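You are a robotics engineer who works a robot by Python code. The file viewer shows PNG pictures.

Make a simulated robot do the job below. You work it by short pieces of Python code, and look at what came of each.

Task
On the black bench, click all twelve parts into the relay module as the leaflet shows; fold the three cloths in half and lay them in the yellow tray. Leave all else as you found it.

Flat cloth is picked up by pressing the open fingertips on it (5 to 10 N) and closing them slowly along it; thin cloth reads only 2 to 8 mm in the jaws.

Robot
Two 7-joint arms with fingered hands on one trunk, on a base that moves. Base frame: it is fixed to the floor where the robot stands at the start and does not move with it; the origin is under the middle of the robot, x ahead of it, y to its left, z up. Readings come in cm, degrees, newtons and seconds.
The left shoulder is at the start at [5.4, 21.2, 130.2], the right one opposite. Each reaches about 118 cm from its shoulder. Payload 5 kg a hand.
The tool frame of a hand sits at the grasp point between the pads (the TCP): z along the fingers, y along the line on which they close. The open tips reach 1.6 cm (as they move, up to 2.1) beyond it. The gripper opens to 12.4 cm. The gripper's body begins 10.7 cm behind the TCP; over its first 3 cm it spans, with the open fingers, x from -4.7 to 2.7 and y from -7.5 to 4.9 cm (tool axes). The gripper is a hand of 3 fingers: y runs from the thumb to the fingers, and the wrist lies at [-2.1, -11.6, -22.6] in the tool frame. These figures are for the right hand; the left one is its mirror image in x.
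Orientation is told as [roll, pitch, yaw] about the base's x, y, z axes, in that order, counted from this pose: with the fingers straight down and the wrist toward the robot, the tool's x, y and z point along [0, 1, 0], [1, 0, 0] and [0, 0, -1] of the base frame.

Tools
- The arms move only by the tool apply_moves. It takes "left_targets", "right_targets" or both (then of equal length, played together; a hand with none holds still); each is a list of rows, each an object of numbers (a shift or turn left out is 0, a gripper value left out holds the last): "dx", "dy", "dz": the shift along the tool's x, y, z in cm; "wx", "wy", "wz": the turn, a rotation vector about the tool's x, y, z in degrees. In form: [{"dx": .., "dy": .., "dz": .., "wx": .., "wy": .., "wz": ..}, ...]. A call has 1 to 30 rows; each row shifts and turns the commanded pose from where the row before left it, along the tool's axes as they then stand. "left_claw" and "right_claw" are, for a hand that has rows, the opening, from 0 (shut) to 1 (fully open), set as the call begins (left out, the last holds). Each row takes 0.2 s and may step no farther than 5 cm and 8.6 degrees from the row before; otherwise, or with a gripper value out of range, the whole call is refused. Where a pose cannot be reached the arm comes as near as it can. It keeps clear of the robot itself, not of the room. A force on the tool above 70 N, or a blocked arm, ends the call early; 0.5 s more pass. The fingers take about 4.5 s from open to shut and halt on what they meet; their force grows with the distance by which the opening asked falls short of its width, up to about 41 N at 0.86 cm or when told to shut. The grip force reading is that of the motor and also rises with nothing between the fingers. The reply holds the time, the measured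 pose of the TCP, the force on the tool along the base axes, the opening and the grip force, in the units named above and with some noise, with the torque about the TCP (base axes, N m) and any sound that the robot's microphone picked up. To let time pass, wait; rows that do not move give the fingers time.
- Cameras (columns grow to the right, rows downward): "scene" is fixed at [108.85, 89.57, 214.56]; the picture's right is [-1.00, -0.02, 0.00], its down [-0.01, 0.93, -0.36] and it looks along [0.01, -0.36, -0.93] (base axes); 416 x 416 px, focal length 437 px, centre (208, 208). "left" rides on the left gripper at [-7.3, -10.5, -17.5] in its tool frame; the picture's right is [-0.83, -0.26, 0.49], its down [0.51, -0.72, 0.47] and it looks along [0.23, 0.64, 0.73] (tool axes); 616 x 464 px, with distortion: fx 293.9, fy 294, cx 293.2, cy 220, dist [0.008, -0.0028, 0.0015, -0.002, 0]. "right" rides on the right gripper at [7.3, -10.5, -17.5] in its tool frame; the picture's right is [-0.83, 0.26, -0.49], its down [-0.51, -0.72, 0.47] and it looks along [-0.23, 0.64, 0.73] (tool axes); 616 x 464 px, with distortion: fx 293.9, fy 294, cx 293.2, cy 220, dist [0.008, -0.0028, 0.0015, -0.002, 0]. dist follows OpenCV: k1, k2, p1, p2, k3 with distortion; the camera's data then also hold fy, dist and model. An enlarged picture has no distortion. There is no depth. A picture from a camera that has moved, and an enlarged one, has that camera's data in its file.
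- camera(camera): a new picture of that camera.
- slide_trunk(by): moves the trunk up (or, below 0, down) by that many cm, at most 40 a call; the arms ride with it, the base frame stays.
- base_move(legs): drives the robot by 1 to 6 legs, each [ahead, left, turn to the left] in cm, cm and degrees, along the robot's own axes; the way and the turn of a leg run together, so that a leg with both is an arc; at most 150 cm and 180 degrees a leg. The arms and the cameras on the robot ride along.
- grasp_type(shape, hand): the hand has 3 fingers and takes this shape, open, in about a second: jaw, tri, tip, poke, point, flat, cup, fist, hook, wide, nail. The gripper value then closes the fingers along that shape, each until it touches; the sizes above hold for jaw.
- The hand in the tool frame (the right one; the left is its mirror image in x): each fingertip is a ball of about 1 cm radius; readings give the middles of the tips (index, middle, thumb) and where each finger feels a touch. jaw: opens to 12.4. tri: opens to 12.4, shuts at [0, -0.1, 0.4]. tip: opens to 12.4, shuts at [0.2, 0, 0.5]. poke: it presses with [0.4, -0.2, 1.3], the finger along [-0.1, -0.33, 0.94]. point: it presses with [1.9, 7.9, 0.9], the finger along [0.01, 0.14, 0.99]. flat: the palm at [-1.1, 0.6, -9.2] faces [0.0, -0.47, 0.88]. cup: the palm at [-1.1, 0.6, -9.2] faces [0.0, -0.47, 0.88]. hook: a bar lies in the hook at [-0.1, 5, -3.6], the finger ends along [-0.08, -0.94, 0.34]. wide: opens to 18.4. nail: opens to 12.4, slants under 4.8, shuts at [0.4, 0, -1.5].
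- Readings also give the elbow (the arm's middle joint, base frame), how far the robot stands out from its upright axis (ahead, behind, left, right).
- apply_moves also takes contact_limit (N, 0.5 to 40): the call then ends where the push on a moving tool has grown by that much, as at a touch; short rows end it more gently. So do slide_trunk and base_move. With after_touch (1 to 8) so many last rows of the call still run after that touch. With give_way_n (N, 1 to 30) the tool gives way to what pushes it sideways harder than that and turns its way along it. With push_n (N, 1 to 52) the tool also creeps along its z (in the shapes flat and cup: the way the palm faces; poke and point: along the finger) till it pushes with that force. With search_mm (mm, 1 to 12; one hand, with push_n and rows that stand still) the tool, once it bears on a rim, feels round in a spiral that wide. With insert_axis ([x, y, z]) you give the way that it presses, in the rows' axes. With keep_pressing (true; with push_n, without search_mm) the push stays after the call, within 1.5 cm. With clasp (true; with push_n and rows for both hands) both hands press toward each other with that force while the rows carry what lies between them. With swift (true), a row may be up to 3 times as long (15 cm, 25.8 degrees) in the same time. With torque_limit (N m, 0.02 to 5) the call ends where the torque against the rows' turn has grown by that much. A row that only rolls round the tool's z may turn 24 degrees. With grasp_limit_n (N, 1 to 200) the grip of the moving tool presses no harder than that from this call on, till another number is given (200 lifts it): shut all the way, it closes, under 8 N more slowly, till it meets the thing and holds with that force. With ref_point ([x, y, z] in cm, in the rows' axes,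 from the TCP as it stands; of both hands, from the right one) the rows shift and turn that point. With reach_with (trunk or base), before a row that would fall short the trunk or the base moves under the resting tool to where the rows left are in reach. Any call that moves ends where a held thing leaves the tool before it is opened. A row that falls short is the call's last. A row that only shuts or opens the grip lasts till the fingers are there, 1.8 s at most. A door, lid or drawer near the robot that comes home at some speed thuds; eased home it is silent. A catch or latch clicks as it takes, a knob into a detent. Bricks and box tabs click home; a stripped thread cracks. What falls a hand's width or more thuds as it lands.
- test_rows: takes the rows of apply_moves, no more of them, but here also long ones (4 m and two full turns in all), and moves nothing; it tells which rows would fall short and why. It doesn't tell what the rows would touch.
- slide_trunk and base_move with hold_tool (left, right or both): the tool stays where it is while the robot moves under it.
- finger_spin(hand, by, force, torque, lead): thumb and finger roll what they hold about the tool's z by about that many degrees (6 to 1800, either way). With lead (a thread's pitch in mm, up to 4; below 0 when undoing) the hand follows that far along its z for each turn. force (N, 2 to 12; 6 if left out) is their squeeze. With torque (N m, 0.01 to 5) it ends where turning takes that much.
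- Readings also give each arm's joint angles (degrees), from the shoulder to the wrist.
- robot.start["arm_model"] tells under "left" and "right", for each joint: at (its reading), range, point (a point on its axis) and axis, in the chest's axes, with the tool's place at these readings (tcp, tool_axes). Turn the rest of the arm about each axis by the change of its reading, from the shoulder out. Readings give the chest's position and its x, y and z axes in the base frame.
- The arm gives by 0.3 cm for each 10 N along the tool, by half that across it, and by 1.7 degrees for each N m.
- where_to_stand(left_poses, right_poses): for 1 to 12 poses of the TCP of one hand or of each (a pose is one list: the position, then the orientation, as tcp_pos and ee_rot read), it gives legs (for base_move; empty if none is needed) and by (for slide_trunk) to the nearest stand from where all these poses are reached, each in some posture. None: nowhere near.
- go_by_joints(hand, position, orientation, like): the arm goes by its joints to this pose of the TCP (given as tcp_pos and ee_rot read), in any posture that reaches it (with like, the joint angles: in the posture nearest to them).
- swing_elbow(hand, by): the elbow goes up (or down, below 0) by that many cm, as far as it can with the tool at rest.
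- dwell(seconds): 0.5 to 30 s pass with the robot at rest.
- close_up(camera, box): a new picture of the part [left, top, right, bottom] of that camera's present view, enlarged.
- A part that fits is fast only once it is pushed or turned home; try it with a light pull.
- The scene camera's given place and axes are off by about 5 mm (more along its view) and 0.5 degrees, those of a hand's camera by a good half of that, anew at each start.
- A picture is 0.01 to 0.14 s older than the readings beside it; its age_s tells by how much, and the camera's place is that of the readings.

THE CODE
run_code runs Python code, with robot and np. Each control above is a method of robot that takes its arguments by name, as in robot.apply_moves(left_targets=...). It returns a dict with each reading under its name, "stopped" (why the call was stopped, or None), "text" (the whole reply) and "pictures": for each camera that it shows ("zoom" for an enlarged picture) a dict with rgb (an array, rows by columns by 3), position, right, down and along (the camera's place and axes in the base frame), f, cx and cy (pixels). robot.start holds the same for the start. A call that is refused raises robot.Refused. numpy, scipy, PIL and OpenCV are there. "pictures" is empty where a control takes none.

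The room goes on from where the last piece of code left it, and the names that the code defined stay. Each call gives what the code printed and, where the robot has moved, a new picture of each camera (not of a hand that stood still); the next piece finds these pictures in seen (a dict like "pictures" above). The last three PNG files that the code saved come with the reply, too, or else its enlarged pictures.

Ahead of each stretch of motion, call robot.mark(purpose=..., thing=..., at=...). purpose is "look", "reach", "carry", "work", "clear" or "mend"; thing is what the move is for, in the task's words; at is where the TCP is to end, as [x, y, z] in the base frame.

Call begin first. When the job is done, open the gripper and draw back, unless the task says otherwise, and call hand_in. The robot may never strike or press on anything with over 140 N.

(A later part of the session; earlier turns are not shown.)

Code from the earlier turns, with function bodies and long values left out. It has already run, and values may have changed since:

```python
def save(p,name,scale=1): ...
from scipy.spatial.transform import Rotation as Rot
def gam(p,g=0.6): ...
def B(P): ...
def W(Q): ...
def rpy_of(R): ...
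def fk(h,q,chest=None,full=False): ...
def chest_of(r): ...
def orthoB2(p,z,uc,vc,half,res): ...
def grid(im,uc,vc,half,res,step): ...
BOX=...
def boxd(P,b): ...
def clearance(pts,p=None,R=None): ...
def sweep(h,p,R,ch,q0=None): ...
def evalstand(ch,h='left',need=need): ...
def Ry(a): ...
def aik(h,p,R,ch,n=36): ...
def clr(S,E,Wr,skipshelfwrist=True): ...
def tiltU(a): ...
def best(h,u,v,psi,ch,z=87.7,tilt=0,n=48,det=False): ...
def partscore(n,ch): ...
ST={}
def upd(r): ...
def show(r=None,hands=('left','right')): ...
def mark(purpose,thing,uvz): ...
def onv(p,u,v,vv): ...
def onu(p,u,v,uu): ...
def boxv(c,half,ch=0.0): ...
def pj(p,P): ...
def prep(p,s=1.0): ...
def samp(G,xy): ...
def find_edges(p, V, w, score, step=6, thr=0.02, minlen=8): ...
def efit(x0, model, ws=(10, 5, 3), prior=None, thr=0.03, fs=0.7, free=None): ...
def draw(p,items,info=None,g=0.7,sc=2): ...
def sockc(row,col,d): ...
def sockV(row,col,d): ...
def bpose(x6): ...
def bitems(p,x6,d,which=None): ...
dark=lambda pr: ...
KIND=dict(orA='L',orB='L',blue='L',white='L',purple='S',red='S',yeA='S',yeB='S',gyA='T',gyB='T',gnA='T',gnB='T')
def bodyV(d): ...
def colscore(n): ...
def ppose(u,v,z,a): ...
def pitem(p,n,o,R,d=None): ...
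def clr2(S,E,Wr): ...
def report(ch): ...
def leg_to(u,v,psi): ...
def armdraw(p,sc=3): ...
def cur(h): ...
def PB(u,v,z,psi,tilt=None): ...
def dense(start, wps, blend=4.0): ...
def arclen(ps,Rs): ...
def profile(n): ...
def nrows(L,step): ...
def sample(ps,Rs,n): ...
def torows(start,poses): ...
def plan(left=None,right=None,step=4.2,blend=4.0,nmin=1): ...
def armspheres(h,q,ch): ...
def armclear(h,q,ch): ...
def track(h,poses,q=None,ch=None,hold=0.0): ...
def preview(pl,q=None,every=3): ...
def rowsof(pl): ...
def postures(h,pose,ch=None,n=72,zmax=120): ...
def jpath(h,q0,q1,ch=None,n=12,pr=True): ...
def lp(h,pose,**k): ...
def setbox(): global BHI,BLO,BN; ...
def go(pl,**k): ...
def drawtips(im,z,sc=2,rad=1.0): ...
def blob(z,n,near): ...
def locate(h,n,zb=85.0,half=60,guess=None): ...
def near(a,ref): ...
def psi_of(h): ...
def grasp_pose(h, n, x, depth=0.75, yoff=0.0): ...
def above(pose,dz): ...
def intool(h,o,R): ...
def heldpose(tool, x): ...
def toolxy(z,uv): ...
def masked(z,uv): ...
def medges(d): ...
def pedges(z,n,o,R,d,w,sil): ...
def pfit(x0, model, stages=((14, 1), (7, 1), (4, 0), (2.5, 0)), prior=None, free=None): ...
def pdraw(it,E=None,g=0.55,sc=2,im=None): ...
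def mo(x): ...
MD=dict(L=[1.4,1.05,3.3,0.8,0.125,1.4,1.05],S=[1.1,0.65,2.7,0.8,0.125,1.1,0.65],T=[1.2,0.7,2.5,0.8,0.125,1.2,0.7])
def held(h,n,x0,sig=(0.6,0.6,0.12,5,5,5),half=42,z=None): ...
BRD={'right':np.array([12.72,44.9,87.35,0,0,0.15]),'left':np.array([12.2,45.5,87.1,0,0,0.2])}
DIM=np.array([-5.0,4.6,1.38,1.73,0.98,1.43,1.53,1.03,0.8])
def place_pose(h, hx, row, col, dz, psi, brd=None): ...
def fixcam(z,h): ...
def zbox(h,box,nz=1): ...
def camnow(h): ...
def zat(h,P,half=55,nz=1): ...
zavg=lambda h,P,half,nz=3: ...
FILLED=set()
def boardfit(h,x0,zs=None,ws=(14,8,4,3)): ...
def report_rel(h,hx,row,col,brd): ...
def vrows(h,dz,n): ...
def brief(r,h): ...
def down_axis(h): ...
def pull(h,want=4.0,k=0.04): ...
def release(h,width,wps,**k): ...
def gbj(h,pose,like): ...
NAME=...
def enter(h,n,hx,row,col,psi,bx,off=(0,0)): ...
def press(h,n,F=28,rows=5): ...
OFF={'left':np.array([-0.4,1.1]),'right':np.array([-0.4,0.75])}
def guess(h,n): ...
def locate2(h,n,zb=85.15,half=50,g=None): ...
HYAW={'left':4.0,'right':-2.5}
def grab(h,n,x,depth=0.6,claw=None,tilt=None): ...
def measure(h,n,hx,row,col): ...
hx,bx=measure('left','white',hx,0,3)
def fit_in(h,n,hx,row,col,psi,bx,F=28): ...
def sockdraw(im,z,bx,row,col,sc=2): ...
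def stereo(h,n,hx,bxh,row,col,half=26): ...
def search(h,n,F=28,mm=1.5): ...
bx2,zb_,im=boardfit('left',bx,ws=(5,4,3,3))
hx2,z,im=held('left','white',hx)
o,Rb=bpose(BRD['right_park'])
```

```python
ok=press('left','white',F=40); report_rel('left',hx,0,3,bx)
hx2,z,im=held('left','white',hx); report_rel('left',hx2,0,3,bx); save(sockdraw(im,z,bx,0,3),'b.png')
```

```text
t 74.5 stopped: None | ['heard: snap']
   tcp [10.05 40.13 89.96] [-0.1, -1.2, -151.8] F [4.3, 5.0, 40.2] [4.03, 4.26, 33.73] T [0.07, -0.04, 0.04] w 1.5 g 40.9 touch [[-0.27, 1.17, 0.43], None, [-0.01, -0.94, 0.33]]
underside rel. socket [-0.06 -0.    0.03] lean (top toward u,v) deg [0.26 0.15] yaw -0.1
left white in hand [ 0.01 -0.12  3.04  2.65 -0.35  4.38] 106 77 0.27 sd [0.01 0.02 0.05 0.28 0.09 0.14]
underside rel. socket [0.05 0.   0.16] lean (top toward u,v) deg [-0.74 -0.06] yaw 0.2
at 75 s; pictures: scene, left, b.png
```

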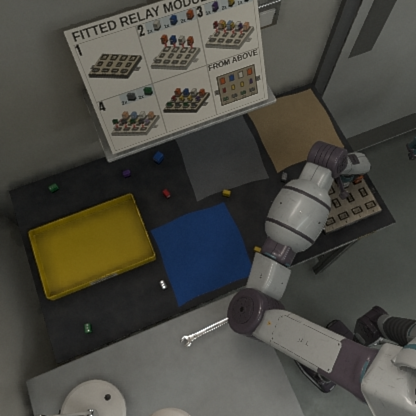

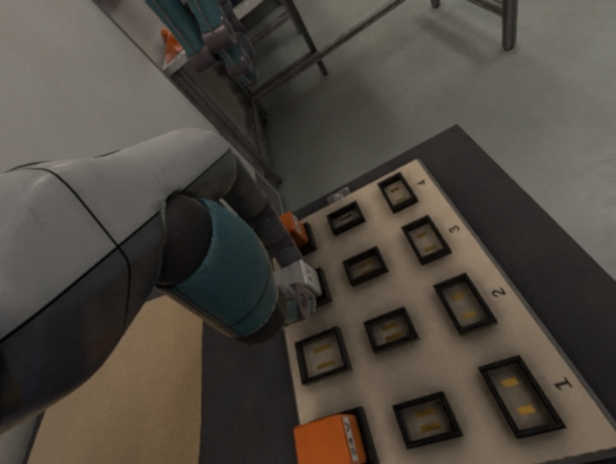

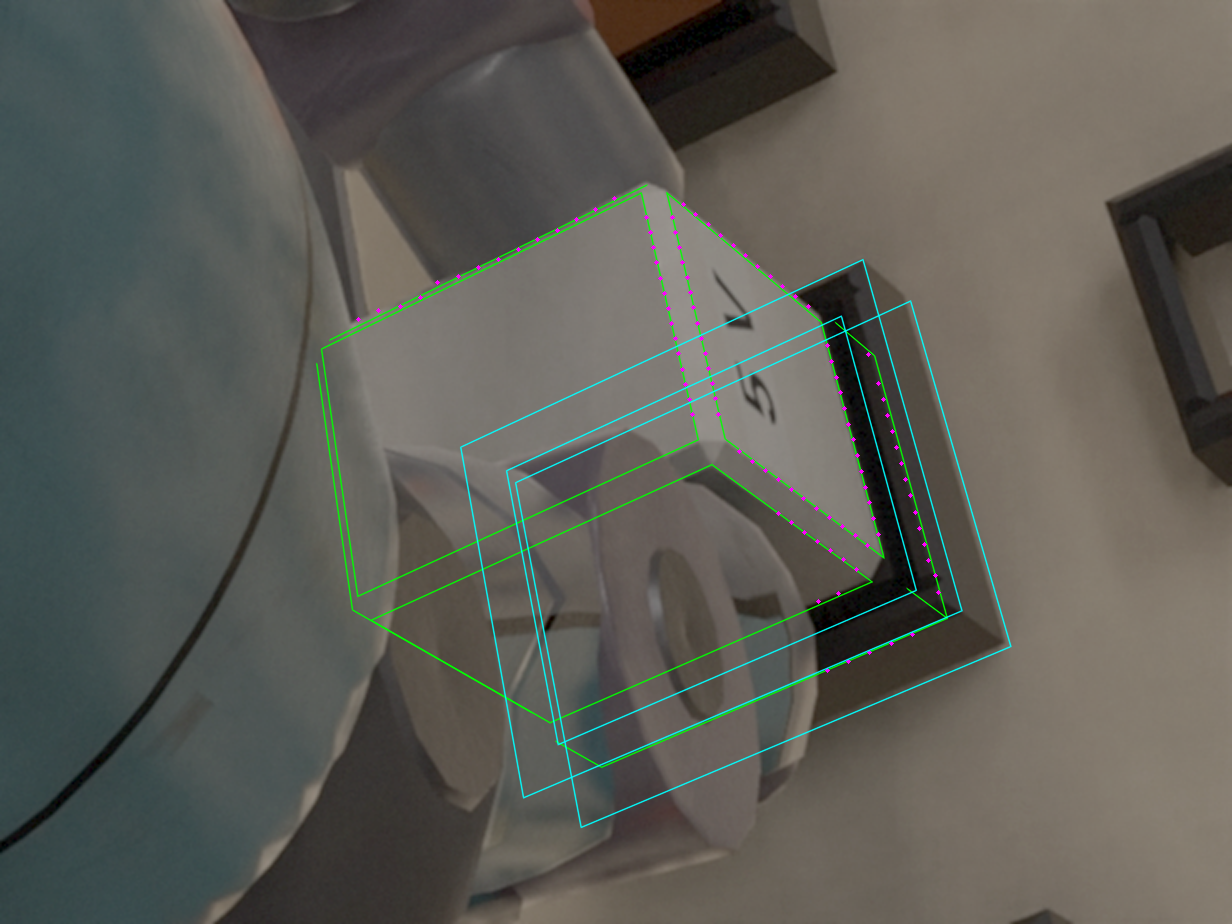

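```python
z0=ST['left_tcp_pos'][2]; pull('left',want=4,k=0.044)
OFF['left']=np.array([-0.42,1.2]); g=guess('left','blue'); print(g)
wps=[above(cur('left'),4.5),PB(50,26,93.5,-105),PB(61.5,16,91,-65),PB(g[0]+2.4,g[1]+1.75,90.1,-54.5)]
pl=plan(left=wps,blend=3); preview(pl,every=2); print(robot.test_rows(**rowsof(pl))['text'])
```

```text
t 76.0 stopped: None | []
   tcp [10.04 40.14 90.11] [-0.3, -0.8, -151.9] F [-0.8, 1.5, -3.7] [-0.15, 1.32, -2.66] T [-0.02, 0.01, 0.03] w 1.46 g 40.9 touch [[-0.18, 1.08, 0.53], None, [-0.08, -0.93, 0.31]]
   rose 0.15 for 1.94 asked
[60.86  9.15 32.8 ]
left 20 rows; worst (0.1, 'wrist', 'shelf')
    [10.  40.1 91.5] [ 50  17 -62 103  67 -74 -33] el [ 55  67 104] err 0.0 (6.5, 'elbow', 'counter')
    [14.6 38.5 94.5] [ 50  21 -58 106  66 -75 -26] el [ 58  68 105] err 0.0 (7.6, 'elbow', 'counter')
    [22.4 35.8 94.3] [ 48  27 -54 107  62 -72 -19] el [ 62  72 106] err 0.0 (8.0, 'elbow', 'counter')
    [30.1 33.  94.1] [ 46  32 -49 106  59 -70 -12] el [ 65  74 106] err 0.0 (8.7, 'elbow', 'counter')
    [37.8 30.3 93.8] [ 45  35 -45 104  54 -68  -5] el [ 67  77 107] err 0.0 (9.0, 'elbow', 'lampH')
    [45.6 27.6 93.6] [ 45  37 -42 100  50 -67   3] el [ 68  78 108] err 0.0 (7.8, 'elbow', 'lampH')
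    [51.9 24.4 93.1] [ 45  37 -39  95  43 -67  12] el [ 68  77 108] err 0.0 (8.0, 'elbow', 'lampH')
    [56.1 20.7 92.2] [ 47  33 -38  89  34 -68  23] el [ 66  75 107] err 0.0 (6.8, 'wrist', 'shelf')
    [60.3 17.  91.3] [ 49  29 -37  80  25 -70  34] el [ 64  72 108] err 0.0 (3.6, 'wrist', 'shelf')
    [62.9 12.1 90.3] [ 54  23 -37  68  17 -70  42] el [ 61  67 109] err 0.0 (0.3, 'wrist', 'shelf')
    [63.3 10.9 90.1] [ 56  22 -37  65  16 -70  43] el [ 60  66 109] err 0.0 (0.1, 'wrist', 'shelf')
every row is in reach
left fingertips at the last pose, as now bent (base frame): [[128.1, 26.3, 89.4], [127.1, 28.6, 97.1], [125.3, 28.2, 89.6]]
at 76 s; pictures: scene, right
```

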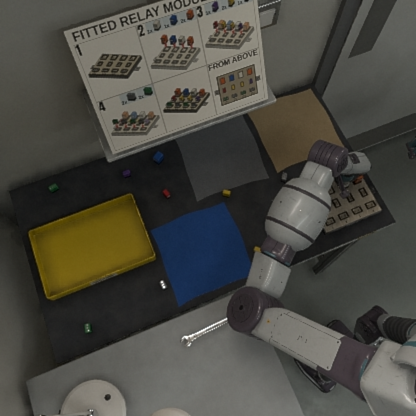

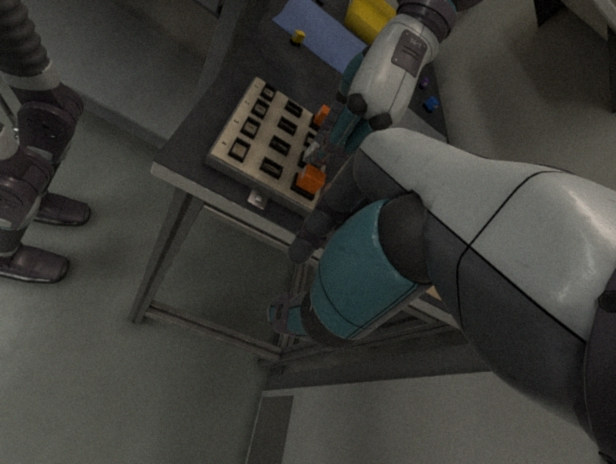

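```python
FILLED.add((0,3))
def lean(pose,ax,ay): return pose[0],pose[1]@Rot.from_rotvec(np.radians([ax,ay,0])).as_matrix()
for ax,ay in((-4,0),(-4,-10),(-4,-15),(-6,-15),(-4,-20)):
    gp=lean(PB(g[0],g[1],88.4,-54.5),ax,ay); hv=lean(PB(g[0]+0.5,g[1]+1.5,90.8,-54.5),ax,ay)
    wps=[above(cur('left'),4.5),PB(50,26,93.5,-105),lean(PB(60.5,16,91.3,-65),ax,ay),hv]
    tr=track('left',plan(left=wps,blend=3)['left']); t2=track('left',[gp],tr[-1][0])
    print(ax,ay,'wrist',B(gp[0]+gp[1]@np.array([2.1,-11.6,-22.6])),min(t[3] for t in tr),t2[0][3],np.round(t2[0][0]),np.round(t2[0][1]))
```

```text
-4 0 wrist [ 54.93  21.07 110.14] (0.4, 'wrist', 'shelf') (2.6, 'wrist', 'shelf') [ 54.  19. -37.  63.  10. -66.  47.] [ 58.  65. 108.]
-4 -10 wrist [ 58.06  23.27 109.43] (2.2, 'wrist', 'shelf') (3.8, 'wrist', 'shelf') [ 51.  21. -32.  66.  15. -60.  47.] [ 59.  67. 107.]
-4 -15 wrist [ 59.57  24.33 108.83] (3.4, 'wrist', 'shelf') (4.9, 'wrist', 'shelf') [ 49.  21. -30.  67.  19. -57.  46.] [ 59.  69. 106.]
-6 -15 wrist [ 59.1   24.89 108.37] (4.1, 'wrist', 'shelf') (5.4, 'wrist', 'shelf') [ 48.  21. -29.  68.  16. -56.  47.] [ 59.  69. 105.]
-4 -20 wrist [ 61.04  25.35 108.07] (4.8, 'wrist', 'shelf') (6.1, 'wrist', 'shelf') [ 48.  22. -28.  67.  22. -54.  46.] [ 59.  70. 105.]
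at 76 s; pictures: none, as the robot has not moved
```

```python
LEAN=(-4,-13)
hv=lean(PB(g[0]+0.3,g[1]+1.2,90.8,-54.5),*LEAN)
mark('reach','blue relay',B(hv[0]))
release('left',2.7,[above(cur('left'),4.5),PB(50,26,93.5,-105),lean(PB(60.5,16,91.3,-65),*LEAN),hv],blend=3)
x,z,im=locate2('left','blue'); save(im,'a.png')
```

```text
t 81.4 stopped None
  >> left joints allow a turn about the tool's z of: [100.0, -90.0]
  left tcpB [61.29 10.6  90.57] rpy [-13.3, -3.6, -30.5] psi -53.7 F [0.2, 0.5, 0.2] w 3.1 g 0.0 
     q [49.1, 22.7, -30.2, 70.8, 18.2, -61.7, 46.8] elbowB [ 59.98  69.3  106.21]
  robotB [14.83 91.09] -75.1 chest [ 14.48  92.35 137.92] pitch 7.5 [95.0, 26.0, 47.0, 70.0] [-56.0, 0.3]
   (3.1, 'wrist', 'shelf')
blue left at [60.84  8.97 32.94 84.95] 102 76 0.27 sd [0.01 0.01 0.21 0.03] guess [60.86  9.15 32.8 ]
at 81 s; pictures: scene, left, a.png
```

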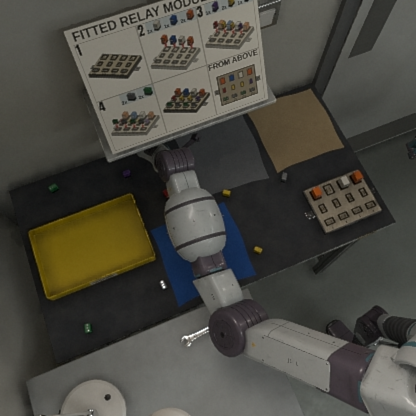

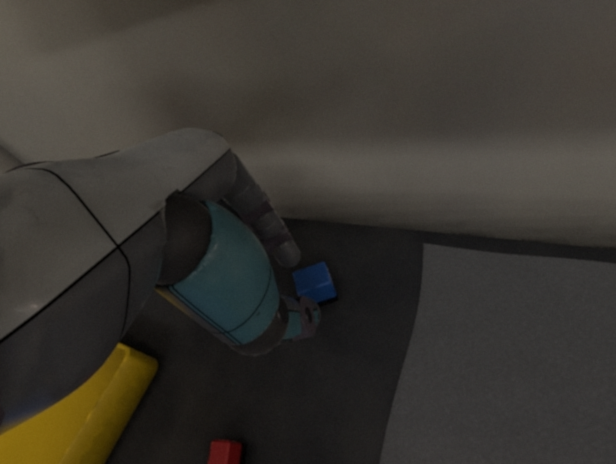

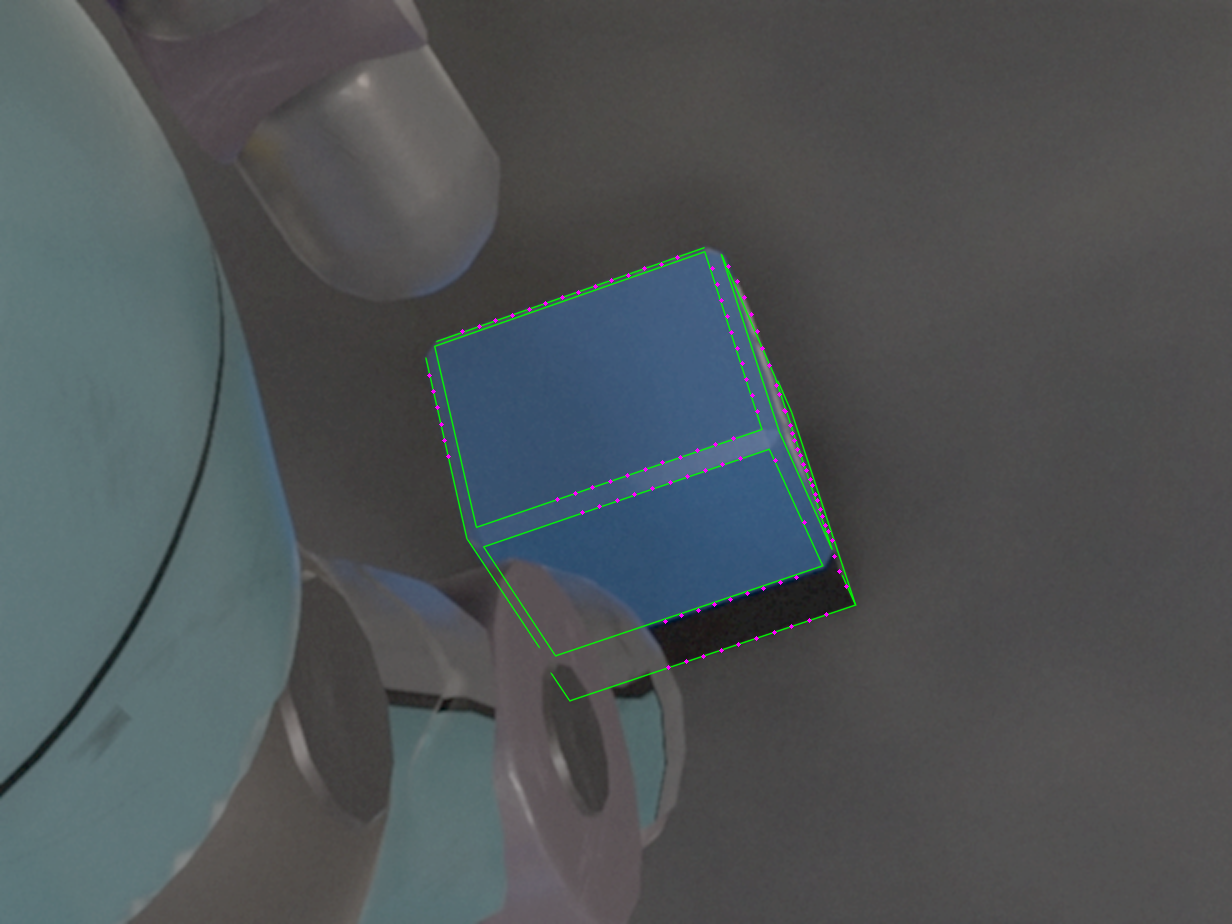

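```python
def grab(h,n,x,depth=0.6,claw=None,ln=(0,0),clear=2.2):
    psi=near(x[2]+90,psi_of(h))+HYAW[h]*0.7; top=x[3]+MD[KIND[n]][2]
    p,R=lean(PB(x[0],x[1],top-depth,psi),*ln)
    g=(p-R@np.array([0.04 if h=='right' else -0.04,0.2 if h=='right' else 0.0,0.42]),R)
    mark('reach',NAME[n],B(g[0])); k={} if claw is None else {h+'_claw':claw}
    dz=cur(h)[0][2]-g[0][2]
    pl=plan(**{h:[above(g,min(clear,dz*0.85)),g]},step=1.2,blend=0.6); print('clearance',min(t[3] for t in track(h,pl[h])))
    r=robot.apply_moves(**rowsof(pl),**k); upd(r)
    if r['stopped']: brief(r,h); return None
    r=robot.apply_moves(**{h+'_targets':[{}],h+'_claw':0}); brief(r,h)
    o,Rp=ppose(x[0],x[1],x[3],x[2]); p,R=cur(h); c=R.T@(o-p); Rr=R.T@Rp@np.diag([1.,-1,-1])
    if Rr[0,0]<0: Rr=Rr@np.diag([-1.,-1,1])
    rv=np.degrees(Rot.from_matrix(Rr).as_rotvec()); rv[2]=HYAW[h]; print('expected',c,rv)
    hx,z,im=held(h,n,np.r_[c,rv]); save(im,'b.png'); return hx
hx=grab('left','blue',x,depth=0.5,claw=0.28,ln=(-4,-8),clear=1.8)
pL=place_pose('left',hx,0,2,2.9,180); print(rpy_of(pL[1]))
wps=[(cur('left')[0]+W([-0.5,3,2.0])-W([0,0,0]),cur('left')[1]),lean(PB(57,17,92,-70),-4,-8),lean(PB(50,27,94,-105),-4,-8),lean(PB(26,38,95,-168),-4,-8),above(pL,1.8),pL]
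pl=plan(left=wps,blend=2.5); preview(pl,every=2); print(robot.test_rows(**rowsof(pl))['text'])
```

```text
clearance (2.1, 'wrist', 'shelf')
t 85.0 stopped: None | []
   tcp [60.82  9.04 88.15] [-7.9, -4.1, -31.0] F [0.0, 0.1, 0.2] [0.03, 0.07, 0.32] T [0.0, 0.02, 0.0] w 1.58 g 41.4 touch [[-0.19, 1.12, 0.37], None, [-0.08, -0.99, 0.3]]
expected [ 0.42 -0.16  3.17] [4.29 7.79 4.  ]
left blue in hand [ 0.42 -0.18  3.26  3.92  7.18  6.24] 87 76 0.10 sd [0.02 0.03 0.06 0.41 0.08 0.14]
[  -7.72   -2.78 -149.87]
left 21 rows; worst (3.3, 'wrist', 'shelf')
    [60.6 10.2 88.9] [ 50  21 -33  68  14 -63  47] el [ 59  68 106] err 0.0 (3.3, 'wrist', 'shelf')
    [58.3 15.  91.3] [ 46  27 -32  81  21 -65  40] el [ 62  73 105] err 0.0 (4.8, 'wrist', 'shelf')
    [55.3 19.5 92.5] [ 43  32 -33  89  33 -64  28] el [ 65  76 106] err 0.0 (7.9, 'elbow', 'counter')
    [52.3 23.7 93.3] [ 42  36 -34  95  46 -62  16] el [ 68  79 106] err 0.0 (8.8, 'elbow', 'counter')
    [48.8 27.6 94. ] [ 41  39 -36  98  57 -62   2] el [ 69  80 107] err 0.0 (7.6, 'elbow', 'lampH')
    [43.1 30.1 94.3] [ 42  38 -39 100  65 -64  -9] el [ 69  80 107] err 0.0 (7.7, 'elbow', 'lampH')
    [37.5 32.7 94.5] [ 44  36 -42 101  72 -68 -20] el [ 68  78 107] err 0.0 (8.5, 'elbow', 'lampH')
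    [31.9 35.3 94.8] [ 46  33 -46 101  78 -73 -29] el [ 66  75 107] err 0.0 (9.2, 'elbow', 'counter')
    [25.8 37.9 95. ] [ 48  29 -50 101  81 -78 -37] el [ 63  72 106] err 0.0 (8.8, 'elbow', 'counter')
    [17.7 39.6 94.9] [ 49  22 -54 102  77 -79 -34] el [ 59  69 105] err 0.0 (7.7, 'elbow', 'counter')
    [14.8 40.1 93. ] [ 49  20 -57 101  75 -78 -34] el [ 57  69 104] err 0.0 (6.8, 'elbow', 'counter')
every row is in reach
left fingertips at the last pose, as now bent (base frame): [[69.1, 34.1, 92.6], [72.4, 33.3, 99.0], [72.1, 35.6, 92.5]]
at 85 s; pictures: scene, left, b.png
```

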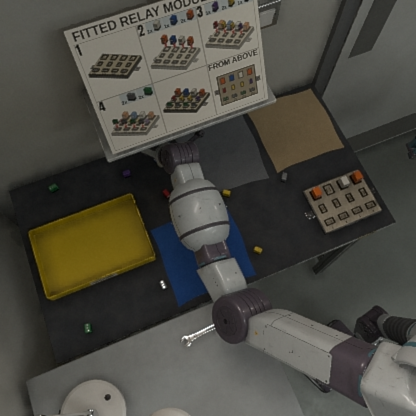

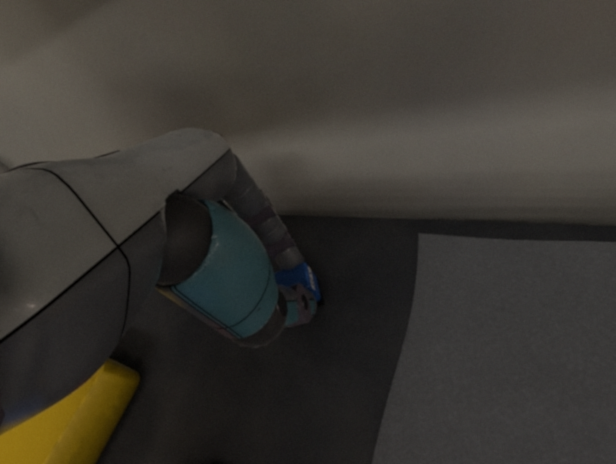

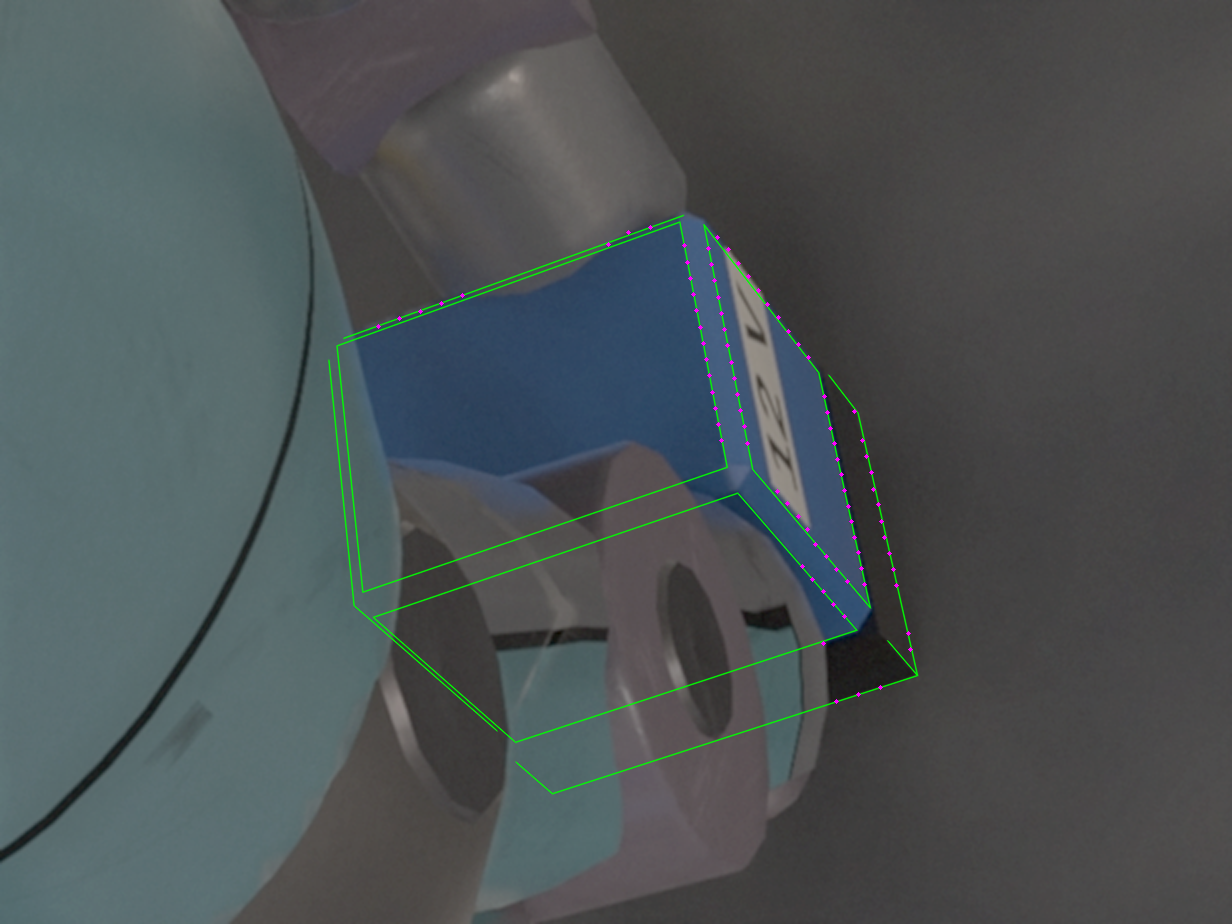

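```python
mark('carry','blue relay',B(pL[0]))
go(plan(left=wps,blend=2.5)); hx,bx=measure('left','blue',hx,0,2)
xs_,im=stereo('left','blue',hx,bx,0,2); save(im,'c.png',0.7)
```

```text
t 89.8 stopped None
  >> left joints allow a turn about the tool's z of: [160.0, -110.0]
  left tcpB [14.82 39.98 92.91] rpy [-7.7, -2.8, -150.0] psi -173.2 F [0.0, 0.1, -0.1] w 1.58 g 40.9 
     q [48.8, 19.8, -56.4, 100.6, 75.3, -78.1, -34.5] elbowB [ 56.66  68.64 104.41]
  robotB [14.83 91.09] -75.1 chest [ 14.52  92.33 137.91] pitch 7.5 [62.0, 26.0, 43.0, 70.0] [-56.0, 0.3]
   left (6.7, 'elbow', 'counter') tips [[-0.18, 1.68, 0.37], [1.18, -0.19, -7.19], [0.08, -1.68, 0.31]]
left board [12.44 45.15 86.87  0.11 -0.39  0.49] 398 384 0.18 12
left blue in hand [ 0.41 -0.19  3.21  4.19  7.36  6.46] 91 78 0.22 sd [0.02 0.03 0.06 0.36 0.07 0.12]
underside rel. socket [-0.02 -0.16  2.79] lean (top toward u,v) deg [-0.55 -0.1 ] yaw -0.4
right board [12.44 44.62 87.47  0.12 -0.67 -0.3 ] 353 342 0.24 12
stereo rel [ 0.04 -0.14  2.88] [ 0.   -0.26 -0.01] [91, 109] 160
at 90 s; pictures: scene, left, a.png, b.png, c.png
```

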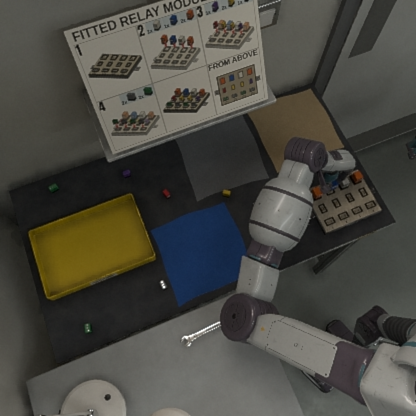

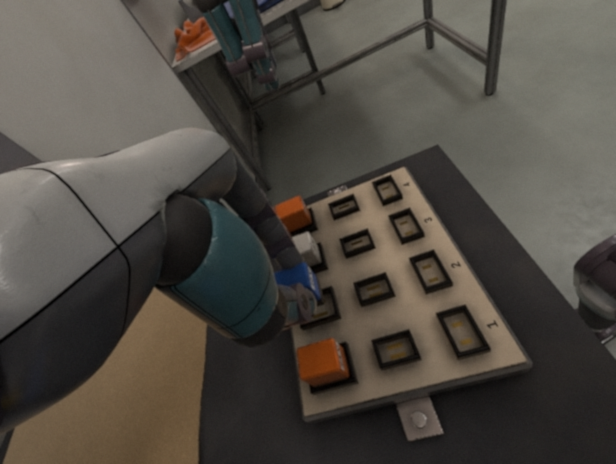

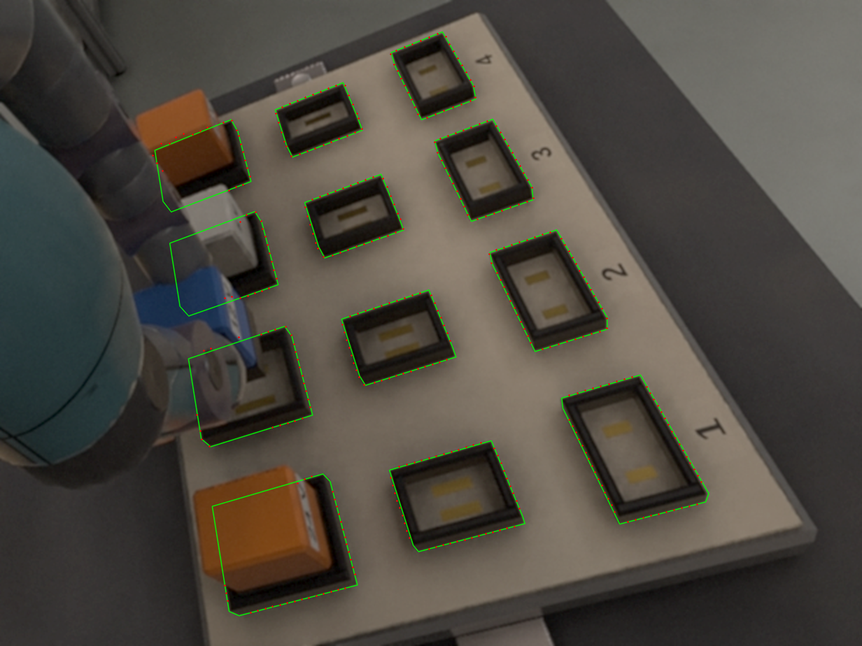

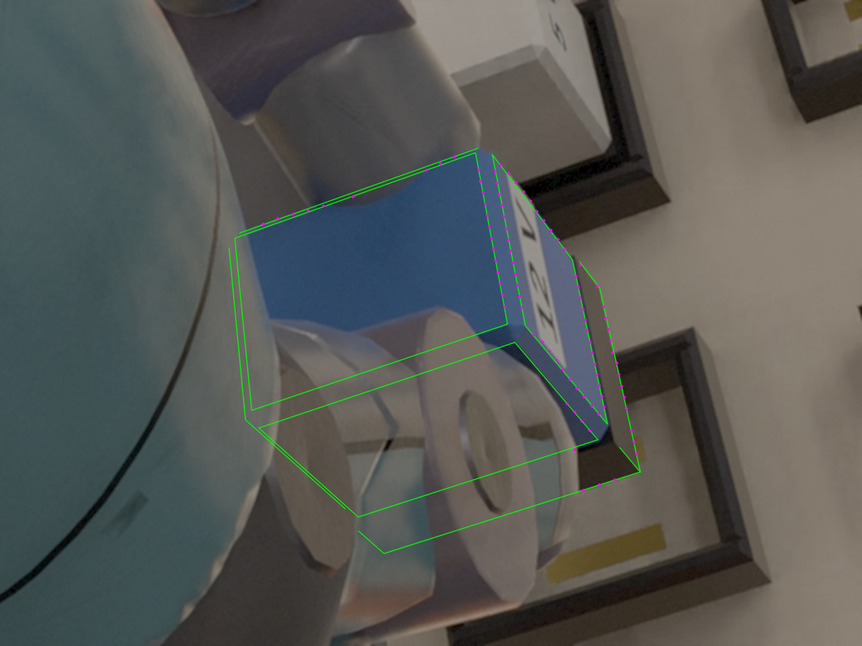

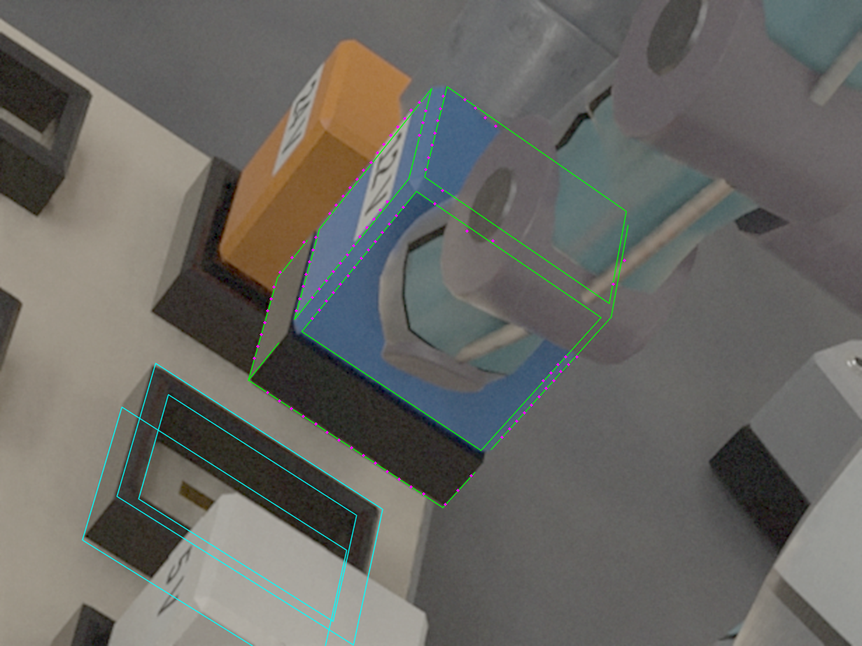

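```python
def fit_in(h,n,hx,row,col,psi,bx,F=36,off=(0,0)):
    d=enter(h,n,hx,row,col,psi,bx,off)
    if d[2]>0.9 or d[2]<0.2: print('CHECK depth',d); return False
    ok=press(h,n,F); d=report_rel(h,hx,row,col,bx)
    if not ok: return False
    z0=ST[h+'_tcp_pos'][2]; pull(h,want=4,k=0.044)
    held_=ST[h+'_ft_force'][2]<-1.8 and ST[h+'_tcp_pos'][2]-z0<0.3
    print('holds' if held_ else 'CHECK pull')
    if held_: FILLED.add((row,col))
    return held_
ok=fit_in('left','blue',hx,0,2,180,bx,off=(-0.02,0))
save(gam(zat('left',cur('left')[0],60,2),0.55),'a.png',1.5)
```

```text
t 92.8 stopped: stopped in row 12 (left hand): the force on the tool changed by as much as was asked; the commanded pose now lies on the row's line, as far along as the tool got | ["stopped in row 12 (left hand): the force on the tool changed by as much as was asked; the commanded pose now lies on the row's line, as far along as the tool got"]
   tcp [14.79 40.12 90.81] [-7.6, -3.1, -149.4] F [0.0, -0.1, 2.5] None T [-0.05, 0.02, 0.04] w 1.58 g 41.3 touch [[-0.23, 1.01, 0.45], None, [-0.13, -0.95, 0.27]]
underside rel. socket [-0.08 -0.03  0.69] lean (top toward u,v) deg [-0.26  0.03] yaw 0.2
t 94.2 stopped: None | ['heard: snap']
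   tcp [14.83 40.1  89.99] [-7.5, -3.5, -149.4] F [3.2, 0.9, 29.9] [1.75, 1.37, 21.18] T [0.02, 0.03, 0.07] w 1.73 g 41.1 touch [[-0.33, 1.12, 0.36], None, [-0.07, -0.96, 0.29]]
underside rel. socket [-0.07 -0.06 -0.13] lean (top toward u,v) deg [0.13 0.18] yaw 0.2
t 95.4 stopped: None | []
   tcp [14.84 40.1  90.12] [-7.6, -3.2, -149.3] F [-1.9, -2.4, -3.5] [-1.57, -2.19, -2.88] T [-0.07, 0.07, 0.1] w 1.66 g 41.0 touch [[-0.38, 1.14, 0.44], None, [-0.06, -1.02, 0.18]]
   rose 0.13 for 1.49 asked
holds
at 95 s; pictures: scene, left, a.png
```

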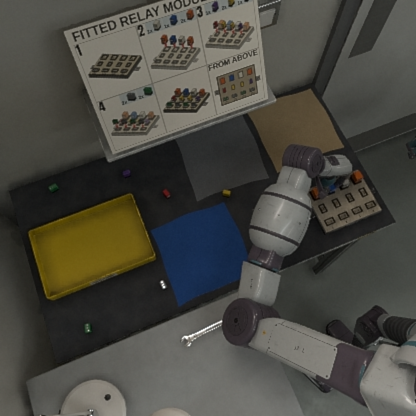

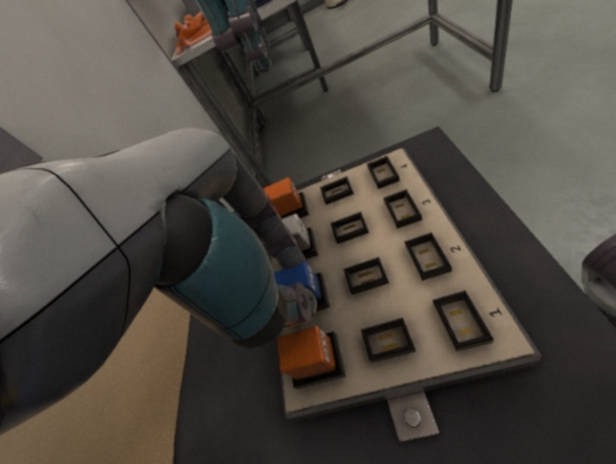

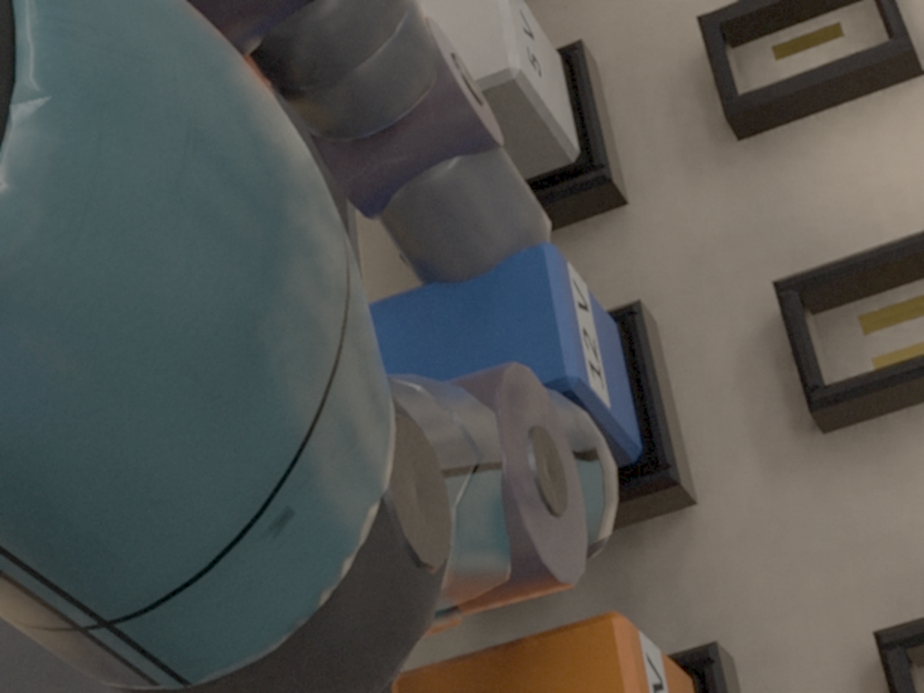

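```python
def roundtrip(q,frm,n,psi,ln,row,col,psis,via=None):
    g=guess('left',n); hv=lean(PB(g[0],g[1],90.3,psi),*ln); gp=lean(PB(g[0],g[1],87.6,psi),*ln)
    mid=via(frm,hv) if via else []
    def run(a,wps,q): 
        d=dense(a,wps,3); return track('left',sample(*d,nrows(arclen(*d)[-1],4.2)),q)
    t1=run(frm,[above(frm,4.5)]+mid+[hv,gp],q)
    pl_=lean(PB(12.43+(2.5-col)*4.8,45.15+[-5,0,4.6][row],89.5,psis),*ln)
    t2=run(gp,[above(gp,3)]+mid[::-1]+[above(pl_,4.5),pl_],t1[-1][0])
    print(n,'out',min(t[3] for t in t1),np.round(t1[-1][0]),np.round(t1[-1][1]),'back',min(t[3] for t in t2),np.round(t2[-1][0]),np.round(t2[-1][1]),'err %.1f'%max(t[2] for t in t1+t2))
    return t2[-1][0],pl_
q=np.array(ST['left_joint angles']); frm=cur('left')
q,frm=roundtrip(q,frm,'purple',-89,(-4,0),1,4,-176,lambda a,b:[PB(52,28,93.5,-120)])
q,frm=roundtrip(q,frm,'red',-160,(-4,0),1,1,-176,lambda a,b:[PB(45,30,93,-168)])
q,frm=roundtrip(q,frm,'yeA',-124,(-4,0),1,3,-176,lambda a,b:[PB(35,35,93.5,-145)])
q,frm=roundtrip(q,frm,'yeB',-133,(-4,0),1,2,-176,lambda a,b:[PB(33,47,93.5,-150)])
q,frm=roundtrip(q,frm,'gyA',-32,(-4,0),2,4,-86,lambda a,b:[])
q,frm=roundtrip(q,frm,'gyB',9,(-4,0),2,2,-86,lambda a,b:[])
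q,frm=roundtrip(q,frm,'gnB',-7,(-4,0),2,3,-86,lambda a,b:[])
```

```text
purple out (2.2, 'wrist', 'shelf') [ 59.  27. -36.  49.  52. -49. -12.] [ 64.  67. 113.] back (2.0, 'wrist', 'shelf') [ 44.  16. -63. 107.  62. -71. -31.] [ 53.  70. 101.] err 0.0
red out (1.6, 'wrist', 'shelf') [ 60.  31. -43.  49.  91. -80. -84.] [ 66.  68. 114.] back (1.4, 'wrist', 'shelf') [ 42.  30. -56. 111.  72. -72. -41.] [ 62.  76. 103.] err 0.0
yeA out (6.1, 'elbow', 'counter') [ 40.  38. -41.  97.  58. -58. -15.] [ 68.  81. 106.] back (4.0, 'elbow', 'counter') [ 44.  21. -61. 109.  65. -71. -34.] [ 56.  72. 102.] err 0.0
yeB out (2.3, 'elbow', 'lampH') [ 22.  57. -39. 122.  61. -50. -14.] [ 76.  97. 111.] back (2.3, 'elbow', 'lampH') [ 43.  25. -59. 110.  69. -71. -37.] [ 60.  74. 102.] err 0.0
gyA out (-1.5, 'elbow', 'counter') [  29.   -1.  -43.   98.  -29. -108.   74.] [37. 75. 94.] back (3.3, 'elbow', 'counter') [ 22.   6. -67. 122. -19. -98.  52.] [40. 83. 92.] err 0.0
gyB out (-3.2, 'elbow', 'counter') [  17.   26.   -6.  107.  -16. -111.   80.] [58. 91. 95.] back (-3.2, 'elbow', 'counter') [ 20.  15. -59. 129. -13. -95.  48.] [48. 87. 92.] err 0.0
gnB out (-3.2, 'elbow', 'counter') [ 14.  47.   1.  91.   9. -82.  68.] [ 71.  98. 105.] back (-3.2, 'elbow', 'counter') [ 21.  11. -64. 126. -16. -97.  50.] [44. 85. 92.] err 0.0
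at 95 s; pictures: none, as the robot has not moved
```

```python
def gap(tl,tr,ch=None):
    ch=ch or chest_of(ST); m=99
    for a,b in zip(tl,tr):
        def sp(h,q):
            s=armspheres(h,q,ch); p,R,_=fk(h,q,ch); s+=[(p,3.0,'tips'),(p+R@np.array([0,4.5,-6.5]),3.5,'kn'),(p+R@np.array([0,-4,-6]),3.0,'th')]
            return np.array([x[0] for x in s]),np.array([x[1] for x in s])
        A,ra=sp('left',a[0]);Bb,rb=sp('right',b[0]); m=min(m,(np.linalg.norm(A[:,None]-Bb,axis=-1)-ra[:,None]-rb).min())
    return m
def pv(pl,every=4):
    preview(pl,every=every)
    if len(pl)==2: print('gap %.1f'%gap(track('left',pl['left']),track('right',pl['right'])))
    print(robot.test_rows(**rowsof(pl))['text'].split('\n')[0])
gp_=guess('left','purple'); gy=guess('right','yeB')
LP=(-7,-5)
hvL=lean(PB(gp_[0],gp_[1]+1.2,89.9,-89),*LP); hvR=lean(PB(gy[0],gy[1],91,42),-4,0)
wl=[above(cur('left'),4.5),lean(PB(52,28,93.5,-120),*LP),lean(PB(70,15,91,-92),*LP),hvL]; wr=[PB(25,47,95.5,25),hvR]
pv(plan(left=wl,right=wr,blend=3))
```

```text
left 19 rows; worst (3.9, 'wrist', 'shelf')
    [14.8 40.1 91.5] [ 48  20 -56 100  75 -77 -35] el [ 57  69 104] err 0.0 (6.1, 'elbow', 'counter')
    [27.1 36.1 94.3] [ 46  30 -48 103  74 -73 -28] el [ 64  74 106] err 0.0 (7.9, 'elbow', 'counter')
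    [42.5 31.1 93.8] [ 42  39 -39  99  71 -64 -22] el [ 69  80 107] err 0.0 (7.7, 'elbow', 'lampH')
    [57.  24.4 92.8] [ 43  40 -34  88  66 -58 -15] el [ 70  80 109] err 0.0 (6.1, 'elbow', 'lampH')
    [69.9 14.8 90.9] [ 52  34 -33  64  58 -52 -10] el [ 68  73 111] err 0.0 (5.3, 'wrist', 'shelf')
    [72.3 11.7 89.9] [ 56  30 -33  54  57 -49 -12] el [ 66  69 112] err 0.0 (3.9, 'wrist', 'shelf')
right 19 rows; worst (5.2, 'elbow', 'board')
    [-11.9  42.2  96.2] [-10  56  14 122  88 -78 -52] el [-46  79 112] err 0.0 (20.3, 'palm', 'board')
    [ 0.5 43.8 96. ] [  8  53  -7 125  82 -80 -46] el [-41  71 108] err 0.0 (15.6, 'palm', 'board')
    [14.  45.6 95.7] [ 24  40 -25 124  75 -87 -42] el [-31  64 103] err 0.0 (15.2, 'palm', 'board')
    [27.4 47.3 94.9] [ 34  26 -38 117  70 -91 -44] el [-18  58 100] err 0.0 (12.2, 'fore', 'board')
    [40.6 48.9 91.8] [ 40  13 -47 102  69 -90 -53] el [-6 56 99] err 0.0 (5.9, 'fore', 'board')
    [43.9 49.3 91. ] [ 42  10 -49  97  69 -90 -56] el [-3 56 99] err 0.0 (5.2, 'elbow', 'board')
gap 10.4
every row is in reach
at 95 s; pictures: scene
```

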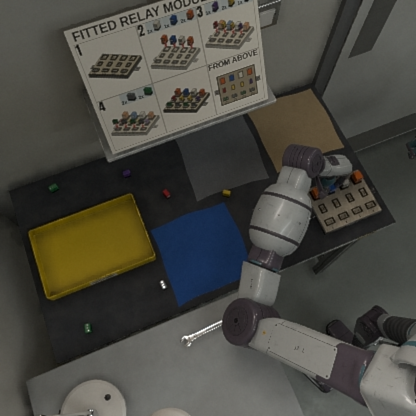

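```python
BOX['relays']=((3.5,21.5),(38,42),(85,90.5)); setbox()
mark('reach','purple and yellow relays',B(hvL[0]))
rows=rowsof(plan(left=wl,right=wr,blend=3))
for k in rows: rows[k]=[{}]+rows[k]
r=robot.apply_moves(**rows,left_claw=2.55/12.4,right_claw=2.8/12.4); show(r)
for h in('left','right'): print(armclear(h,ST[h+'_joint angles'],chest_of(ST)))
xp,zp_,im=locate2('left','purple',zb=85.05); save(im,'a.png')
xy,zy_,im=locate2('right','yeB',zb=85.25); save(im,'b.png')
```

```text
t 101.1 stopped None
  >> left joints allow a turn about the tool's z of: [40.0, -110.0]
  >> right joints allow a turn about the tool's z of: [170.0, -150.0]
  left tcpB [72.23 11.79 90.03] rpy [-5.2, -6.9, -65.4] psi -88.6 F [0.0, 0.2, -0.1] w 2.56 g 0.1 
     q [56.1, 30.1, -32.4, 54.3, 56.6, -49.5, -12.2] elbowB [ 65.77  69.11 111.8 ]
  right tcpB [43.84 49.52 90.89] rpy [0.1, -3.8, 65.1] psi 41.9 F [-0.1, -0.2, 0.0] w 2.9 g 0.1 
     q [43.4, 11.3, -51.5, 97.0, 71.0, -87.2, -54.9] elbowB [ -4.06  54.65 100.41]
  robotB [14.83 91.09] -75.1 chest [ 14.46  92.36 137.89] pitch 7.6 [97.0, 26.0, 53.0, 36.0] [-56.0, 0.3]
(3.8, 'wrist', 'shelf')
(6.1, 'elbow', 'board')
purple left at [72.22 10.5  -0.73 84.96] 68 59 0.14 sd [0.01 0.03 0.28 0.04] guess [72.28 10.49 -1.63]
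yeB right at [ 43.76  49.54 133.44  85.2 ] 80 65 0.40 sd [0.03 0.01 0.27 0.05] guess [ 43.86  49.35 133.75]
at 101 s; pictures: scene, right, left, a.png, b.png
```

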